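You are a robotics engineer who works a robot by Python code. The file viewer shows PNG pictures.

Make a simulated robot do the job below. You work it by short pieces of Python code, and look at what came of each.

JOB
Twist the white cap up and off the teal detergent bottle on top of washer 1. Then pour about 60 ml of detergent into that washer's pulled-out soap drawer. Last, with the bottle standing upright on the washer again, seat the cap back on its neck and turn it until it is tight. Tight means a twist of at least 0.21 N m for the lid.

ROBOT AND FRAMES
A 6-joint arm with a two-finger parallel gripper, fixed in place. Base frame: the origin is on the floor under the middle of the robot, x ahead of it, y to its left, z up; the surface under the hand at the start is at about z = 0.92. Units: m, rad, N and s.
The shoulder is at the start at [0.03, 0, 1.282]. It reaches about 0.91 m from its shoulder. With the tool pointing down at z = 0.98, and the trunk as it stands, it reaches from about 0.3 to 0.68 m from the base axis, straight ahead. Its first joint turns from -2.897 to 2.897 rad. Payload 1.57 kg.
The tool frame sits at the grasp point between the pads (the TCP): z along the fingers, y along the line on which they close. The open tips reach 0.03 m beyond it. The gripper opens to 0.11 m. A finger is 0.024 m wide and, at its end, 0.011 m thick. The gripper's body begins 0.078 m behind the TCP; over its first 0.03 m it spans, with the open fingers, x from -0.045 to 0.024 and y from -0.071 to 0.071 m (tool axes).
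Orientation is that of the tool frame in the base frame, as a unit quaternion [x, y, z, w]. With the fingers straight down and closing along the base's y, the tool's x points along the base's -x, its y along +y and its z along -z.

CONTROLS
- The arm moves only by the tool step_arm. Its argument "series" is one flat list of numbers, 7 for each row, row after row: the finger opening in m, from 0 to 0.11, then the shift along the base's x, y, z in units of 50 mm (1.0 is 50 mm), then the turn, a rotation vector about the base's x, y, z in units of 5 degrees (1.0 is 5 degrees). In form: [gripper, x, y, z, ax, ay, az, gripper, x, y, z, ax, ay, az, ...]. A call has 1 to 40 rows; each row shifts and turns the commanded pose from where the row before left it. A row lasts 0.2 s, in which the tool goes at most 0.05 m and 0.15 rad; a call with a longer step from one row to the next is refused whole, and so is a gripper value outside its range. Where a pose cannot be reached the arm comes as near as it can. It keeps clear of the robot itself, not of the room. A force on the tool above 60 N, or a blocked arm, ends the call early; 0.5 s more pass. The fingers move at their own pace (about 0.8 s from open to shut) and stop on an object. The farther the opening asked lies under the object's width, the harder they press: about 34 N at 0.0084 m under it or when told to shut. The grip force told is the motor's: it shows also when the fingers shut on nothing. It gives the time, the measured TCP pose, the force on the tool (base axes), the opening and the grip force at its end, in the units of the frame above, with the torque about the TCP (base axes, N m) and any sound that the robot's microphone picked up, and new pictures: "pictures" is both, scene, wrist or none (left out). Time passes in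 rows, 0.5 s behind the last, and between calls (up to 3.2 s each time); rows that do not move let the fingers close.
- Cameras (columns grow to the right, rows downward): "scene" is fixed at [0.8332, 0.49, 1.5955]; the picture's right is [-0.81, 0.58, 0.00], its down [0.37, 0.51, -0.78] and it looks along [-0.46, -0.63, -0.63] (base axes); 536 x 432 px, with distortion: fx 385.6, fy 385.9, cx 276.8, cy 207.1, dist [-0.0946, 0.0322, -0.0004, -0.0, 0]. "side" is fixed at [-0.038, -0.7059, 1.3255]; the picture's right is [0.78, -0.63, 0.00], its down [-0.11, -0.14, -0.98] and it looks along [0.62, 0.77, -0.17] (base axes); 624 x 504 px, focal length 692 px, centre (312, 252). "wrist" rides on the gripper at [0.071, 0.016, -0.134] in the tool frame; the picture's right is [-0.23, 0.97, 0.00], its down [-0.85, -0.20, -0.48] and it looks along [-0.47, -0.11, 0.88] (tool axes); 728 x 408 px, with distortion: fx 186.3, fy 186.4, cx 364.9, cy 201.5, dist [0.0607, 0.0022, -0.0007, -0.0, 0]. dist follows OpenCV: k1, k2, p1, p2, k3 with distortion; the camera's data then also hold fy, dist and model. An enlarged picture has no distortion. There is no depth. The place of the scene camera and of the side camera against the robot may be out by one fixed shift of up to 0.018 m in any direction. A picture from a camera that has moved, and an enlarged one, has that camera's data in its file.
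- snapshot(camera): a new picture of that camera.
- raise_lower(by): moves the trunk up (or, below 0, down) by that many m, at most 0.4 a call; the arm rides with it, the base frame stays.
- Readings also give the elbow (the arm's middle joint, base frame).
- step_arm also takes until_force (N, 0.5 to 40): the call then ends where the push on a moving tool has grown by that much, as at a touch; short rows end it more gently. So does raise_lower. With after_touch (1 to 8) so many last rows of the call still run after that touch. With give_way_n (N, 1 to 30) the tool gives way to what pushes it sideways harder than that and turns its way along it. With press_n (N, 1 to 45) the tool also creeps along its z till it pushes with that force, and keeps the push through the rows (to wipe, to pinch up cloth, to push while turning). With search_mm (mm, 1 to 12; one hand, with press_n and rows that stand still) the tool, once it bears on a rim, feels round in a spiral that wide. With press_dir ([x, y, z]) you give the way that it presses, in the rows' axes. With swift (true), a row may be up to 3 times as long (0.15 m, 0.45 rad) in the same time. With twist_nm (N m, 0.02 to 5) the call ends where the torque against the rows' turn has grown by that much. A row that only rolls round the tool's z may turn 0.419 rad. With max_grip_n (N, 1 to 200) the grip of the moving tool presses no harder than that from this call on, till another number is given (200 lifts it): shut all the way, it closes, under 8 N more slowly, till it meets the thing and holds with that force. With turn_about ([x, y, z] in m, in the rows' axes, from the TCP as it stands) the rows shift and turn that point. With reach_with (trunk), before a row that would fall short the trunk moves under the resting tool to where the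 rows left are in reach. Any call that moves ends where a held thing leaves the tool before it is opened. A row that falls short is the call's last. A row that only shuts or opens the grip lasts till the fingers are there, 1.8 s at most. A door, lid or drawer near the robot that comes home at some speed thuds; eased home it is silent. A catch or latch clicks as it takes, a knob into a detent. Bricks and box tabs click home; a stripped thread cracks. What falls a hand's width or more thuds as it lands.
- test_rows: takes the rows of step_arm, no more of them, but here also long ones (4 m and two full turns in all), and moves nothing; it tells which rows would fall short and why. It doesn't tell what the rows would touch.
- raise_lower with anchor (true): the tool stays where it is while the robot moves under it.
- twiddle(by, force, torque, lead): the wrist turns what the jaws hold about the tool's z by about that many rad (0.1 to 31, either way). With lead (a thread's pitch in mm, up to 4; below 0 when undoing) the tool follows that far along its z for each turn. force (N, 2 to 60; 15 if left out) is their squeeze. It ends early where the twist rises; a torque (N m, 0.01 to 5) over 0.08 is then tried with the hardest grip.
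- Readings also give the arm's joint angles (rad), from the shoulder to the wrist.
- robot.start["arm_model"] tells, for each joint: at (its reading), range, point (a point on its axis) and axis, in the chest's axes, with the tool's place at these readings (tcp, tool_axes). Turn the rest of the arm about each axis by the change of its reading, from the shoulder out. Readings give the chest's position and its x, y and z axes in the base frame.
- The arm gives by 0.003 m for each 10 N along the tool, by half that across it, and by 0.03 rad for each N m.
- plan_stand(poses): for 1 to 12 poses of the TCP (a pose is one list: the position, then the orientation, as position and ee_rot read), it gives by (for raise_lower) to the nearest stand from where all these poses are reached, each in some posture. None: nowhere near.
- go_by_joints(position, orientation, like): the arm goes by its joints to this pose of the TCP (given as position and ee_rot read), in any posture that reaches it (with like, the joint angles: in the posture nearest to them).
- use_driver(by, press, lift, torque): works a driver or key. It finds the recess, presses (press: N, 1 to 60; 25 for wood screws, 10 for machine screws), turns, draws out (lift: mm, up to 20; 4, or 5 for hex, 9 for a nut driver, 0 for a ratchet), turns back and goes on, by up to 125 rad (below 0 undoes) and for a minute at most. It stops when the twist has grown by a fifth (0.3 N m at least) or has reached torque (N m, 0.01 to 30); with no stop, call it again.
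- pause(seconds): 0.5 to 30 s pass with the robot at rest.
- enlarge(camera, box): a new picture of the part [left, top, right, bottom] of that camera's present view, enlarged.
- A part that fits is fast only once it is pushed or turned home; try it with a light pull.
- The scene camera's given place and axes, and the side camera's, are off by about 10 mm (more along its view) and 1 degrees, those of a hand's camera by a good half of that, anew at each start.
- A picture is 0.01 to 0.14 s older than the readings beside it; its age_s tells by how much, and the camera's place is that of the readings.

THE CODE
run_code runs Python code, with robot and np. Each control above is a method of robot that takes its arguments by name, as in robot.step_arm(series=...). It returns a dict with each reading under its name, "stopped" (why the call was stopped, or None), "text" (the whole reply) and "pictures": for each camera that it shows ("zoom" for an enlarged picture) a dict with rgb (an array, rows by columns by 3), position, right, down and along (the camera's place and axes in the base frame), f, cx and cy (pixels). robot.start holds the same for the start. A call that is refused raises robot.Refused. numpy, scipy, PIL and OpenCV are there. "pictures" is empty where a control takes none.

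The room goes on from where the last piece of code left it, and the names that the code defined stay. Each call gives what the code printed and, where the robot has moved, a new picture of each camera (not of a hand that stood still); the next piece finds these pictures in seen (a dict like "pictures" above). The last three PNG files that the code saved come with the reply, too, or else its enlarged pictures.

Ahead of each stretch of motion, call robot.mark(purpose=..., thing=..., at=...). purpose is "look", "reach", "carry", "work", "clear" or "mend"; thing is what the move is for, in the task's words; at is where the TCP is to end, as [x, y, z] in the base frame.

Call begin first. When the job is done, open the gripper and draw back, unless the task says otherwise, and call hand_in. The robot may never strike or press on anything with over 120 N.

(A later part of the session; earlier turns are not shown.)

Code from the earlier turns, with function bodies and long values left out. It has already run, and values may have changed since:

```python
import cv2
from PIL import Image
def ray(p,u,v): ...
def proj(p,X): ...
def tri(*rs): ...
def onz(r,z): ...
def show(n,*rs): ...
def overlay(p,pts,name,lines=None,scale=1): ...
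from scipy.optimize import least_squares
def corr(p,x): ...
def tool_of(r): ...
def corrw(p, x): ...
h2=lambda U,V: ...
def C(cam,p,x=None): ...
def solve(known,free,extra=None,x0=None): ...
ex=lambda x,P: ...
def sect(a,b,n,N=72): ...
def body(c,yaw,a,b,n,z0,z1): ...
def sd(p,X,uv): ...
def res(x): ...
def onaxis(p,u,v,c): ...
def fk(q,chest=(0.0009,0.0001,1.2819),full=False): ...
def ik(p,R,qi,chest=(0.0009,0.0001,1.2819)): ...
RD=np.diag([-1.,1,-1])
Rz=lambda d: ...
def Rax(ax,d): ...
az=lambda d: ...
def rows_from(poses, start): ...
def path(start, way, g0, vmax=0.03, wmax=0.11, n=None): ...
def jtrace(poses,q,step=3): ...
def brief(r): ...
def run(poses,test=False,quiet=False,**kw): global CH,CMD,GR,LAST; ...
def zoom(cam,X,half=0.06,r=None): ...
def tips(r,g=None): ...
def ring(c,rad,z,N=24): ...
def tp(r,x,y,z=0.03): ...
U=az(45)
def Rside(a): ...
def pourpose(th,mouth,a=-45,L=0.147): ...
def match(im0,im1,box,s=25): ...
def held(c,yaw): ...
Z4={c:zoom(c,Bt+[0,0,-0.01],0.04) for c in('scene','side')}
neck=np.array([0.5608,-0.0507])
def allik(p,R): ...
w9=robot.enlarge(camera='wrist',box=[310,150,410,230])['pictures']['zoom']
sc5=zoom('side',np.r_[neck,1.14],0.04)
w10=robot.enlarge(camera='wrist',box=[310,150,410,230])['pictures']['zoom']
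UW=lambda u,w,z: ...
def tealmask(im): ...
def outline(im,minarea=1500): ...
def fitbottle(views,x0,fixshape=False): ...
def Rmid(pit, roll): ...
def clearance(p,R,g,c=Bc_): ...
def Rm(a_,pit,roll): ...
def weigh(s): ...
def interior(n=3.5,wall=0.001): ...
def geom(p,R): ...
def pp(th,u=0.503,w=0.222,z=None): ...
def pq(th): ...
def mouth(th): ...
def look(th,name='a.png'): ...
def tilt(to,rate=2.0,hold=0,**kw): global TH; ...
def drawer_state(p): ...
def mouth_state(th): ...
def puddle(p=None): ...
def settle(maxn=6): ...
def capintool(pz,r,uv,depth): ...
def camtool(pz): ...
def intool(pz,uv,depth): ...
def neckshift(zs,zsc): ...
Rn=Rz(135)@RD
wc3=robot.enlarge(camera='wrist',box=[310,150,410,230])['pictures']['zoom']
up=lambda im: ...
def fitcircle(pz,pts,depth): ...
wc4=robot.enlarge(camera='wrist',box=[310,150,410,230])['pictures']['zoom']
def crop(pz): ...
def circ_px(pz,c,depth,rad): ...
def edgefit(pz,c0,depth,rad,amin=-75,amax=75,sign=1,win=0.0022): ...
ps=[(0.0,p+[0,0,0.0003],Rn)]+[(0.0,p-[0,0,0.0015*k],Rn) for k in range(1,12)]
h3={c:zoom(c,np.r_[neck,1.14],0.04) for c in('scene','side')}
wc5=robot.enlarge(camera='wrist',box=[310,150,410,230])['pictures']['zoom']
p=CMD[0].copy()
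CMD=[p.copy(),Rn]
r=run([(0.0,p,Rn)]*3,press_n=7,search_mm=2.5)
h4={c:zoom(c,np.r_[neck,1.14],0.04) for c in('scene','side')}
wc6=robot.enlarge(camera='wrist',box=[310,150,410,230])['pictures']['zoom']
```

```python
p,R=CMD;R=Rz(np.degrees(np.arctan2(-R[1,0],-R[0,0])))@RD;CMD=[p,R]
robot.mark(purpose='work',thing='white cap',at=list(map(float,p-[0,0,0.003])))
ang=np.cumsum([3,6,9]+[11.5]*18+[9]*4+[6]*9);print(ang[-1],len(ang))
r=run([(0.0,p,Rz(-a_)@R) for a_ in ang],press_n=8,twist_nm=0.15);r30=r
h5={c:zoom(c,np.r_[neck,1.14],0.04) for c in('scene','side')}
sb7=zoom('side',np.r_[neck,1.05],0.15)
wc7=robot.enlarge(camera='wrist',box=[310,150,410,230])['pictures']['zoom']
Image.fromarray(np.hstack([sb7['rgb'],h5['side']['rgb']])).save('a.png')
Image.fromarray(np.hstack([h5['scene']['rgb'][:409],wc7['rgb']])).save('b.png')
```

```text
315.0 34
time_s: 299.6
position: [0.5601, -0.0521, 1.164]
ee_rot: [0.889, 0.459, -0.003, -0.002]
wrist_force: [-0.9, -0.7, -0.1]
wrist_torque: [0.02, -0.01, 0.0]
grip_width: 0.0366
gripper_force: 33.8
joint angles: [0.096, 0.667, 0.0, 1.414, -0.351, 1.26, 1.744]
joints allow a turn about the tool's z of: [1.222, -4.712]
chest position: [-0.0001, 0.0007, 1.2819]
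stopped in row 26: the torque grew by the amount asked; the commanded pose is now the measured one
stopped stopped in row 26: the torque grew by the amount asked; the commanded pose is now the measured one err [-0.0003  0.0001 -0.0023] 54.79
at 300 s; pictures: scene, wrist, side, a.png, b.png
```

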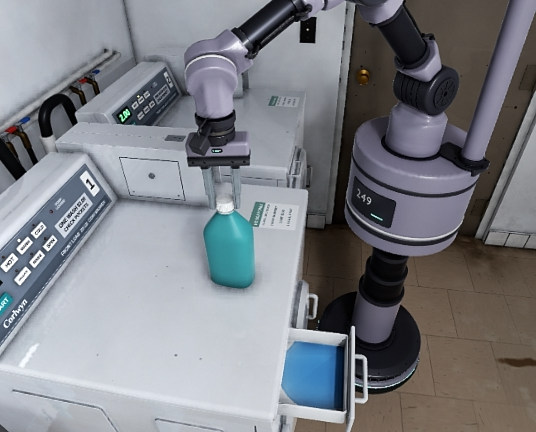

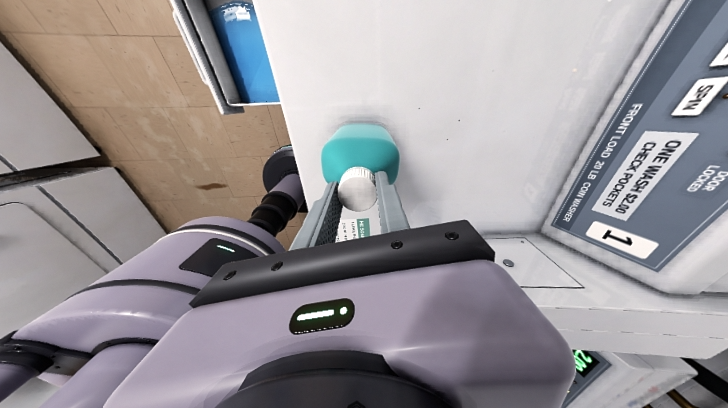

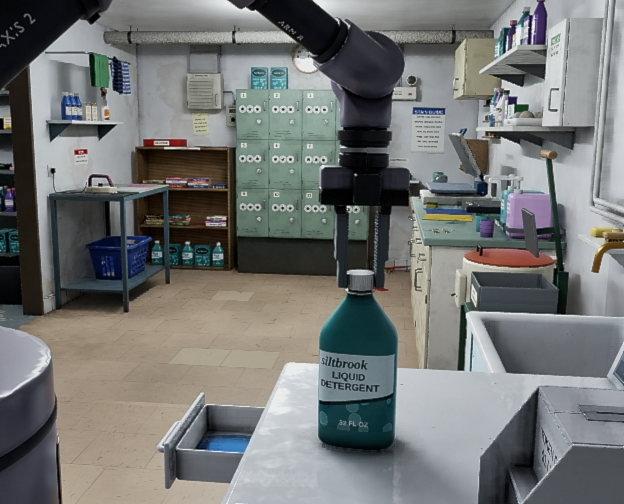

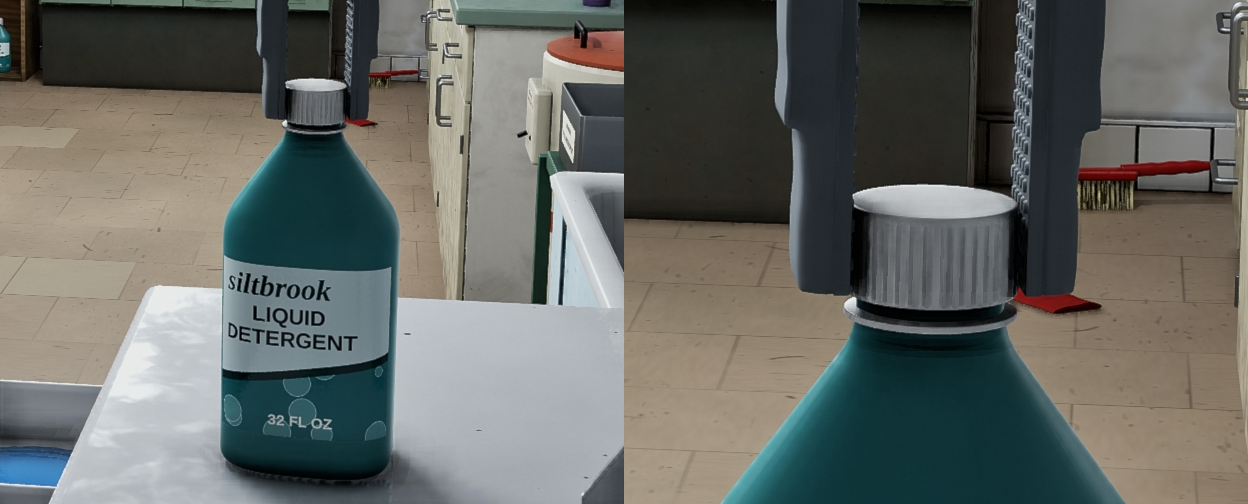

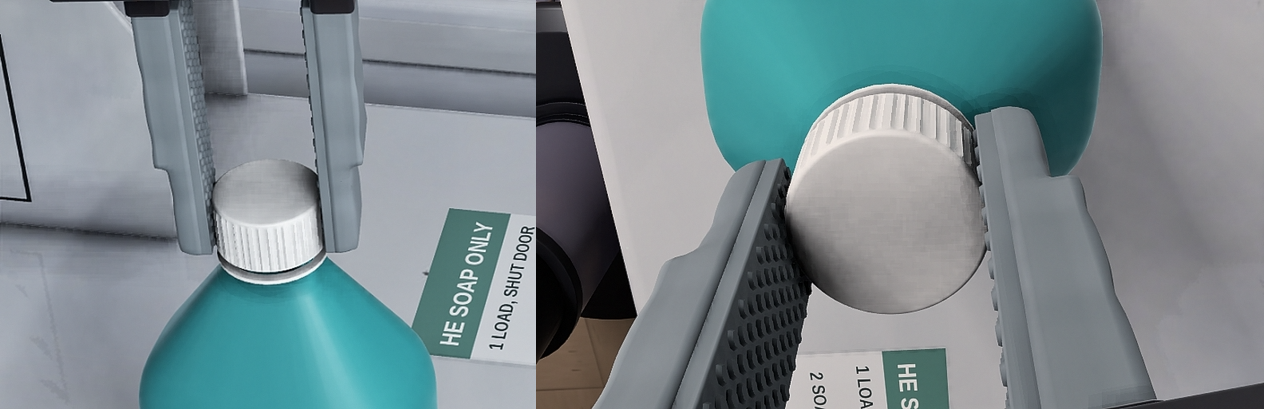

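```python
p,R=CMD;R=Rz(np.degrees(np.arctan2(-R[1,0],-R[0,0])))@RD;CMD=[p,R]
pd=p-[0,0,0.0115];R2=Rz(30)@R
robot.mark(purpose='reach',thing='white cap',at=list(map(float,pd)))
ps=[(0.05,p,R)]+[(0.05,p+(pd-p)*t,Rz(30*t)@R) for t in (0.15,0.4,0.65,0.88,1.0)]+[(0.05,pd,R2),(0.0,pd,R2)]
r=run(ps);r31=r
sb8=zoom('side',np.r_[neck,1.05],0.15);wc8=robot.enlarge(camera='wrist',box=[310,150,410,230])['pictures']['zoom']
robot.mark(purpose='work',thing='white cap',at=list(map(float,pd)))
p,R=CMD
r=run([(0.0,p,R)]*6+[(0.0,p,Rz(-2.5*k)@R) for k in range(1,31)],press_n=36,twist_nm=0.35);r32=r
print('turned',np.degrees(r['joint angles'][6]-r31['joint angles'][6]))
h6=zoom('side',np.r_[neck,1.14],0.04)
sb9=zoom('side',np.r_[neck,1.05],0.15);wc9=robot.enlarge(camera='wrist',box=[310,150,410,230])['pictures']['zoom']
Image.fromarray(np.hstack([sb8['rgb'],sb9['rgb'],h6['rgb']])).save('a.png')
Image.fromarray(np.hstack([wc8['rgb'],wc9['rgb']])).save('b.png')
```

```text
time_s: 303.6
position: [0.5611, -0.0501, 1.1507]
ee_rot: [0.739, 0.673, -0.005, 0.0]
wrist_force: [-1.7, 1.0, -0.3]
mean force: [-0.25, 0.08, -0.07]
wrist_torque: [0.03, -0.01, 0.0]
grip_width: 0.0364
gripper_force: 34.3
joint angles: [0.093, 0.682, 0.0, 1.426, -0.346, 1.222, 1.237]
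joints allow a turn about the tool's z of: [1.745, -4.189]
chest position: [-0.0001, 0.0009, 1.282]
stopped None err [ 0.001   0.002  -0.0018] 0.57
time_s: 307.0
position: [0.5616, -0.0519, 1.1506]
ee_rot: [0.788, 0.616, -0.005, 0.001]
wrist_force: [-0.6, -0.8, 1.5]
wrist_torque: [-0.01, -0.03, 0.07]
grip_width: 0.0364
gripper_force: 34.2
joint angles: [0.093, 0.689, 0.0, 1.415, -0.346, 1.227, 1.388]
joints allow a turn about the tool's z of: [1.571, -4.363]
chest position: [-0.0003, 0.0001, 1.2806]
stopped in row 11: the torque grew by the amount asked; the commanded pose is now the measured one
stopped stopped in row 11: the torque grew by the amount asked; the commanded pose is now the measured one err [ 0.0015  0.0002 -0.0019] 66.42
turned 8.651662706475419
at 307 s; pictures: scene, wrist, side, a.png, b.png
```

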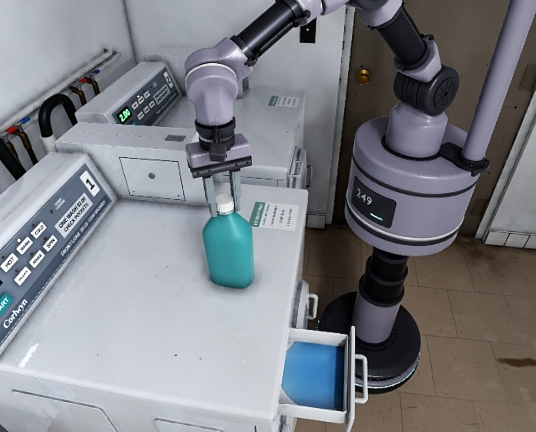

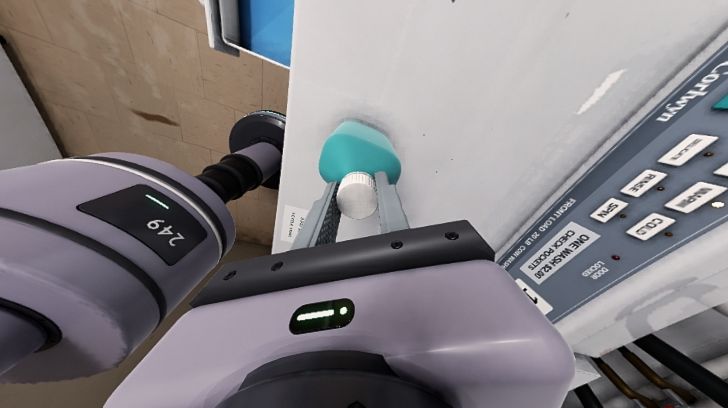

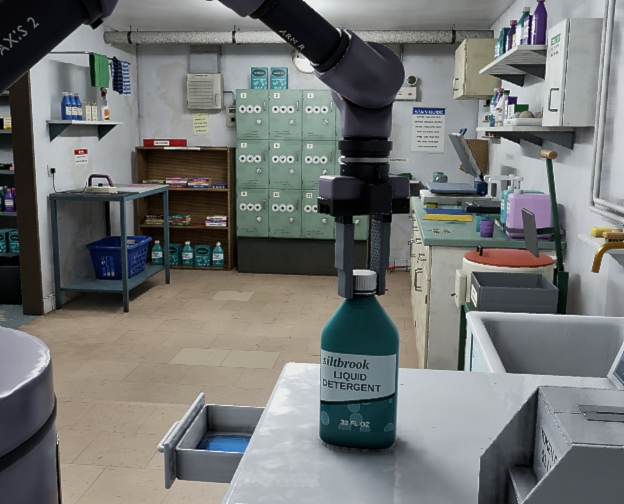

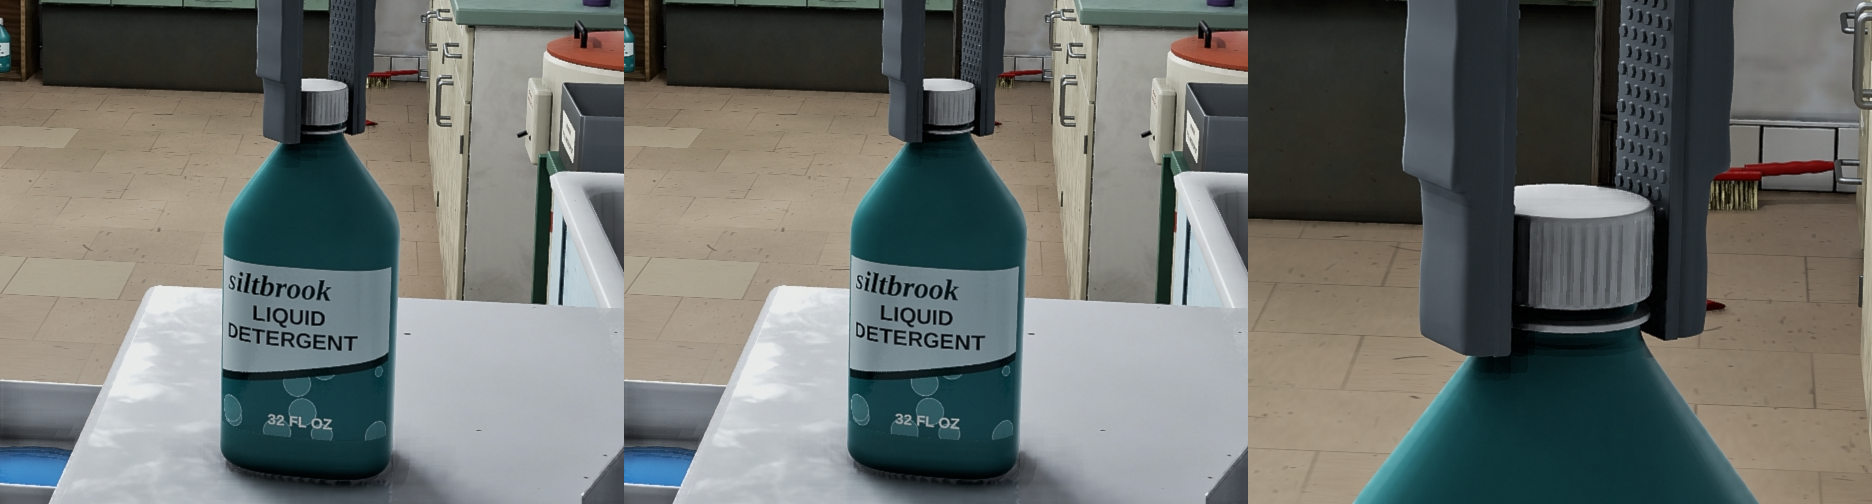

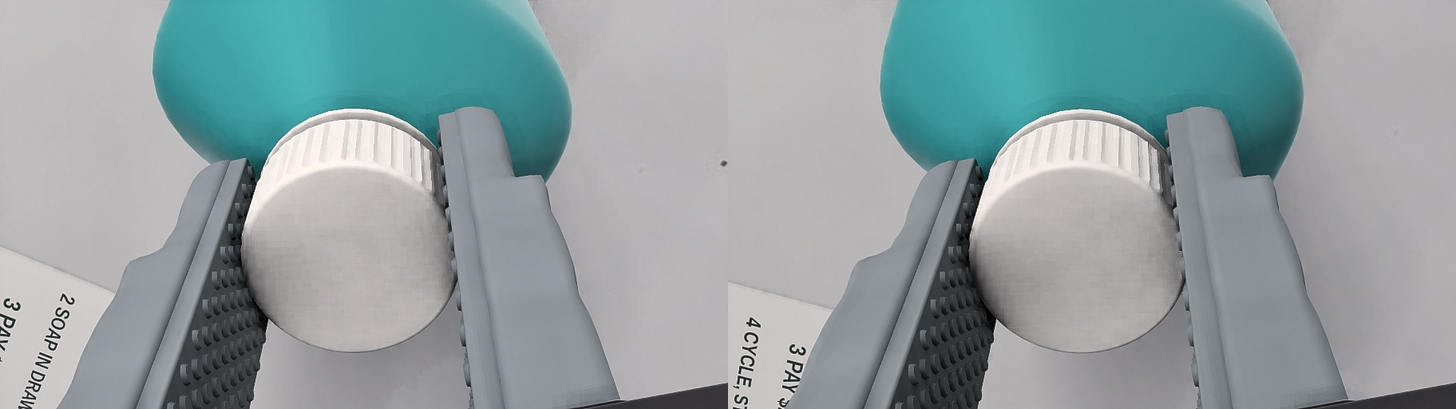

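```python
p,R=CMD;R=Rz(np.degrees(np.arctan2(-R[1,0],-R[0,0])))@RD;CMD=[p,R]
robot.mark(purpose='work',thing='white cap',at=list(map(float,p)))
r=run([(0.0,p,R)]*5+[(0.0,p,Rz(-2*k)@R) for k in range(1,11)],press_n=27);r33=r
print('turned',np.degrees(r['joint angles'][6]-r32['joint angles'][6]))
h7=zoom('side',np.r_[neck,1.14],0.04)
sb10=zoom('side',np.r_[neck,1.05],0.15);wc10=robot.enlarge(camera='wrist',box=[310,150,410,230])['pictures']['zoom']
print(match(sb9['rgb'],sb10['rgb'],(262,305,335,350),25))
Image.fromarray(np.hstack([sb9['rgb'],sb10['rgb'],h7['rgb']])).save('a.png')
Image.fromarray(np.hstack([wc9['rgb'],wc10['rgb']])).save('b.png')
```

```text
time_s: 310.6
position: [0.5616, -0.052, 1.1504]
ee_rot: [0.88, 0.475, -0.002, 0.001]
wrist_force: [0.4, -0.2, 26.0]
wrist_torque: [0.08, -0.04, 0.44]
grip_width: 0.0366
gripper_force: 34.1
joint angles: [0.094, 0.691, 0.0, 1.417, -0.339, 1.22, 1.723]
joints allow a turn about the tool's z of: [1.222, -4.712]
chest position: [-0.0031, -0.0005, 1.2825]
stopped None err [ 0.     -0.0001 -0.0002] 0.73
turned 19.19408613688259
(array([-13.1885,  -2.36  ]), np.float32(0.43835455))
at 311 s; pictures: scene, wrist, side, a.png, b.png
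```

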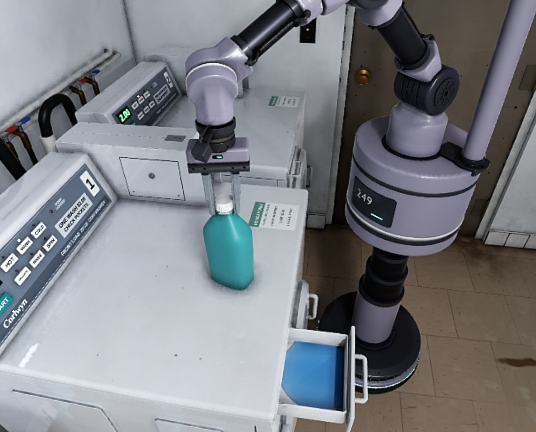

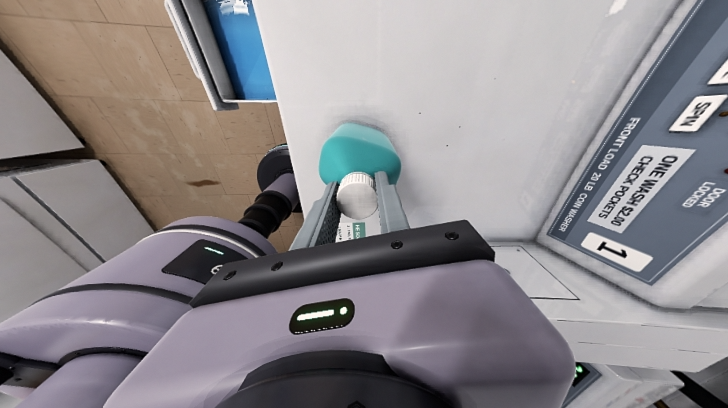

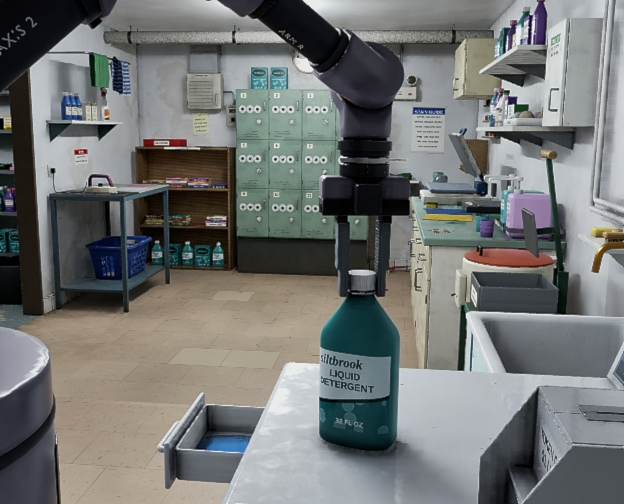

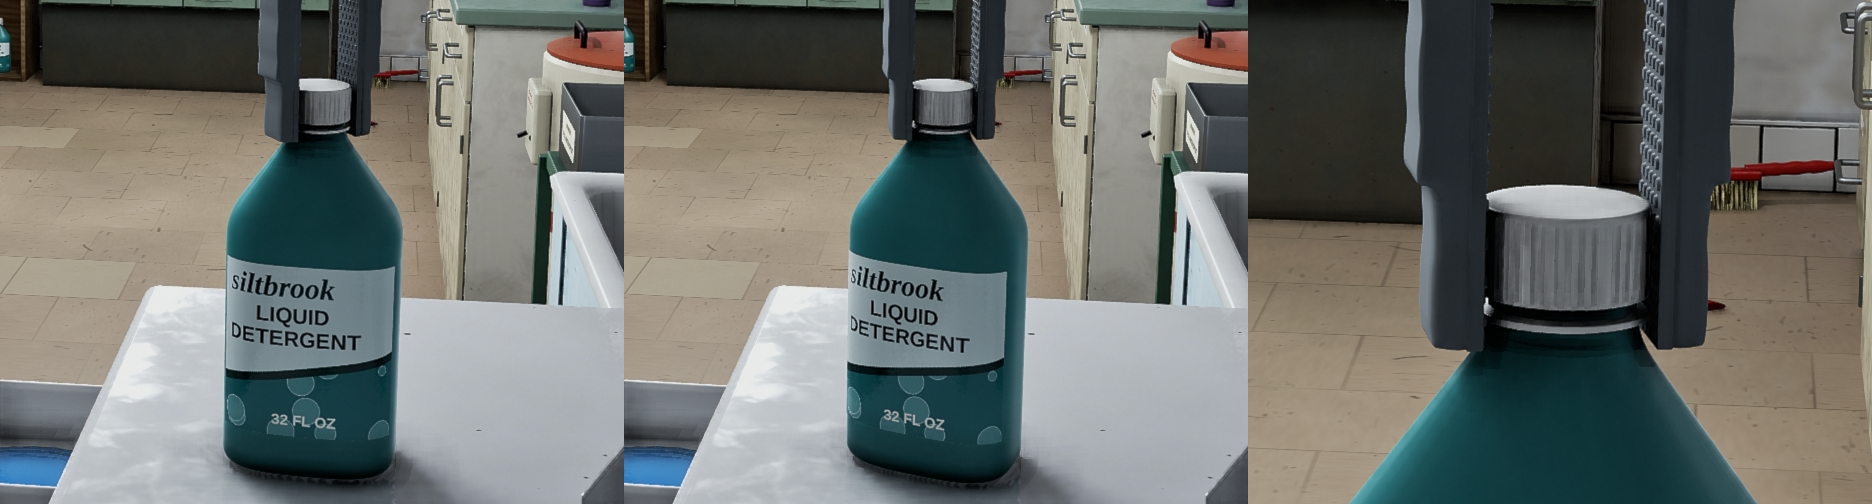

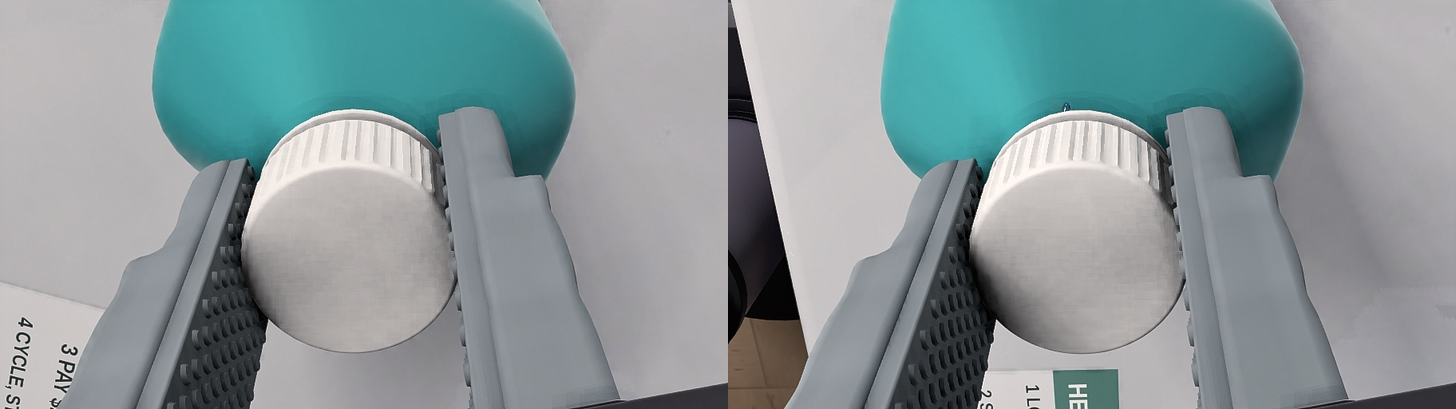

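```python
p,R=CMD
robot.mark(purpose='clear',thing='white cap',at=[0.50,-0.055,1.29])
r=run([(0.0,p,R)]*4,press_n=1,quiet=True);print(r['wrist_force'],r['wrist_torque'],r['position'])
p,R=CMD
ps=[(0.065,p,R)]+path((p,R),[(0.08,p+[0,0,0.055],R),(0.11,[0.50,-0.055,1.29],R)],0.065,vmax=0.022)
r=run(ps)
f1=zoom('side',np.r_[neck,1.14],0.04);f2=zoom('scene',np.r_[neck,1.04],0.15)
f3=robot.enlarge(camera='scene',box=[235,270,395,432])['pictures']['zoom']
Image.fromarray(np.hstack([Z4['side']['rgb'],f1['rgb']])).save('a.png')
Image.fromarray(np.hstack([f2['rgb'],f3['rgb']])).save('b.png')
```

```text
[-1.1, 0.9, 3.2] [-0.01, -0.06, 0.02] [0.5619, -0.0517, 1.1504]
time_s: 315.2
position: [0.5008, -0.0554, 1.291]
ee_rot: [0.883, 0.469, -0.002, 0.0]
wrist_force: [-0.9, 0.2, -0.5]
wrist_torque: [0.01, -0.03, 0.0]
grip_width: 0.1084
gripper_force: 0.0
joint angles: [0.115, 0.377, 0.0, 1.478, -0.45, 1.534, 1.599]
joints allow a turn about the tool's z of: [1.396, -4.538]
chest position: [0.0002, 0.0, 1.2816]
stopped None err [ 0.0008 -0.0004  0.001 ] 0.0
at 315 s; pictures: scene, wrist, side, a.png, b.png
```

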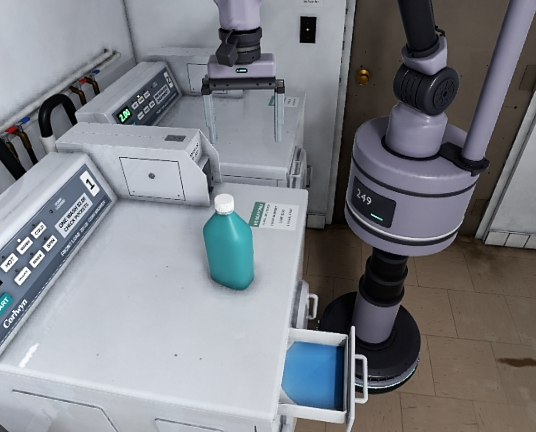

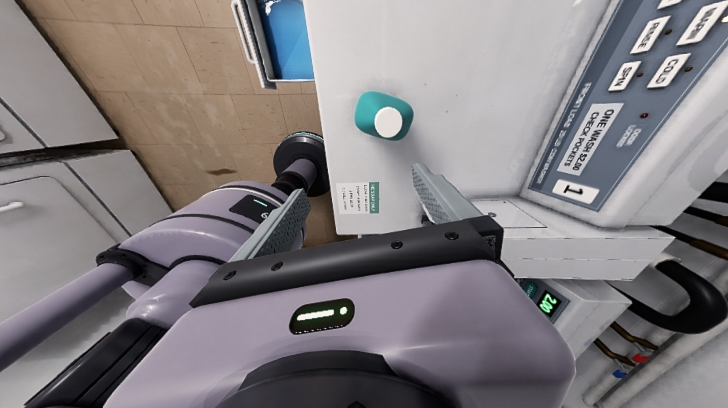

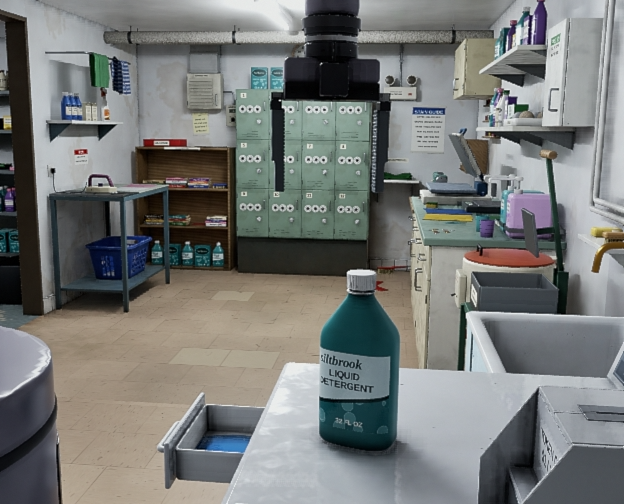

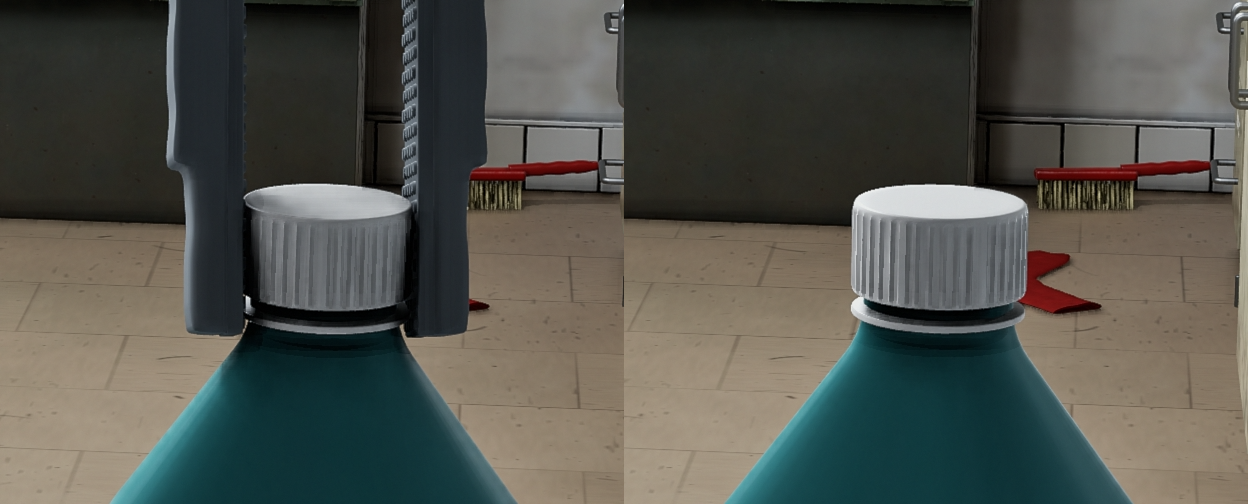

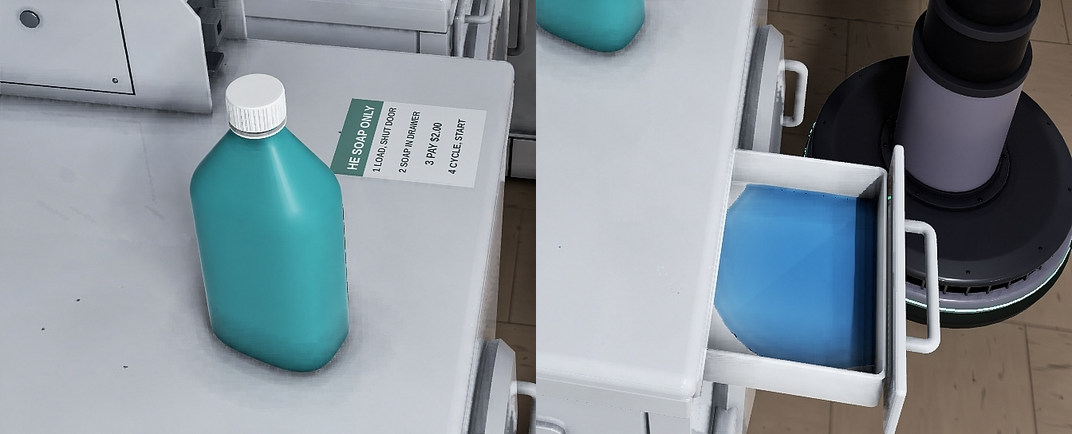

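Request:
hand_in()

```text
Handed in.
```

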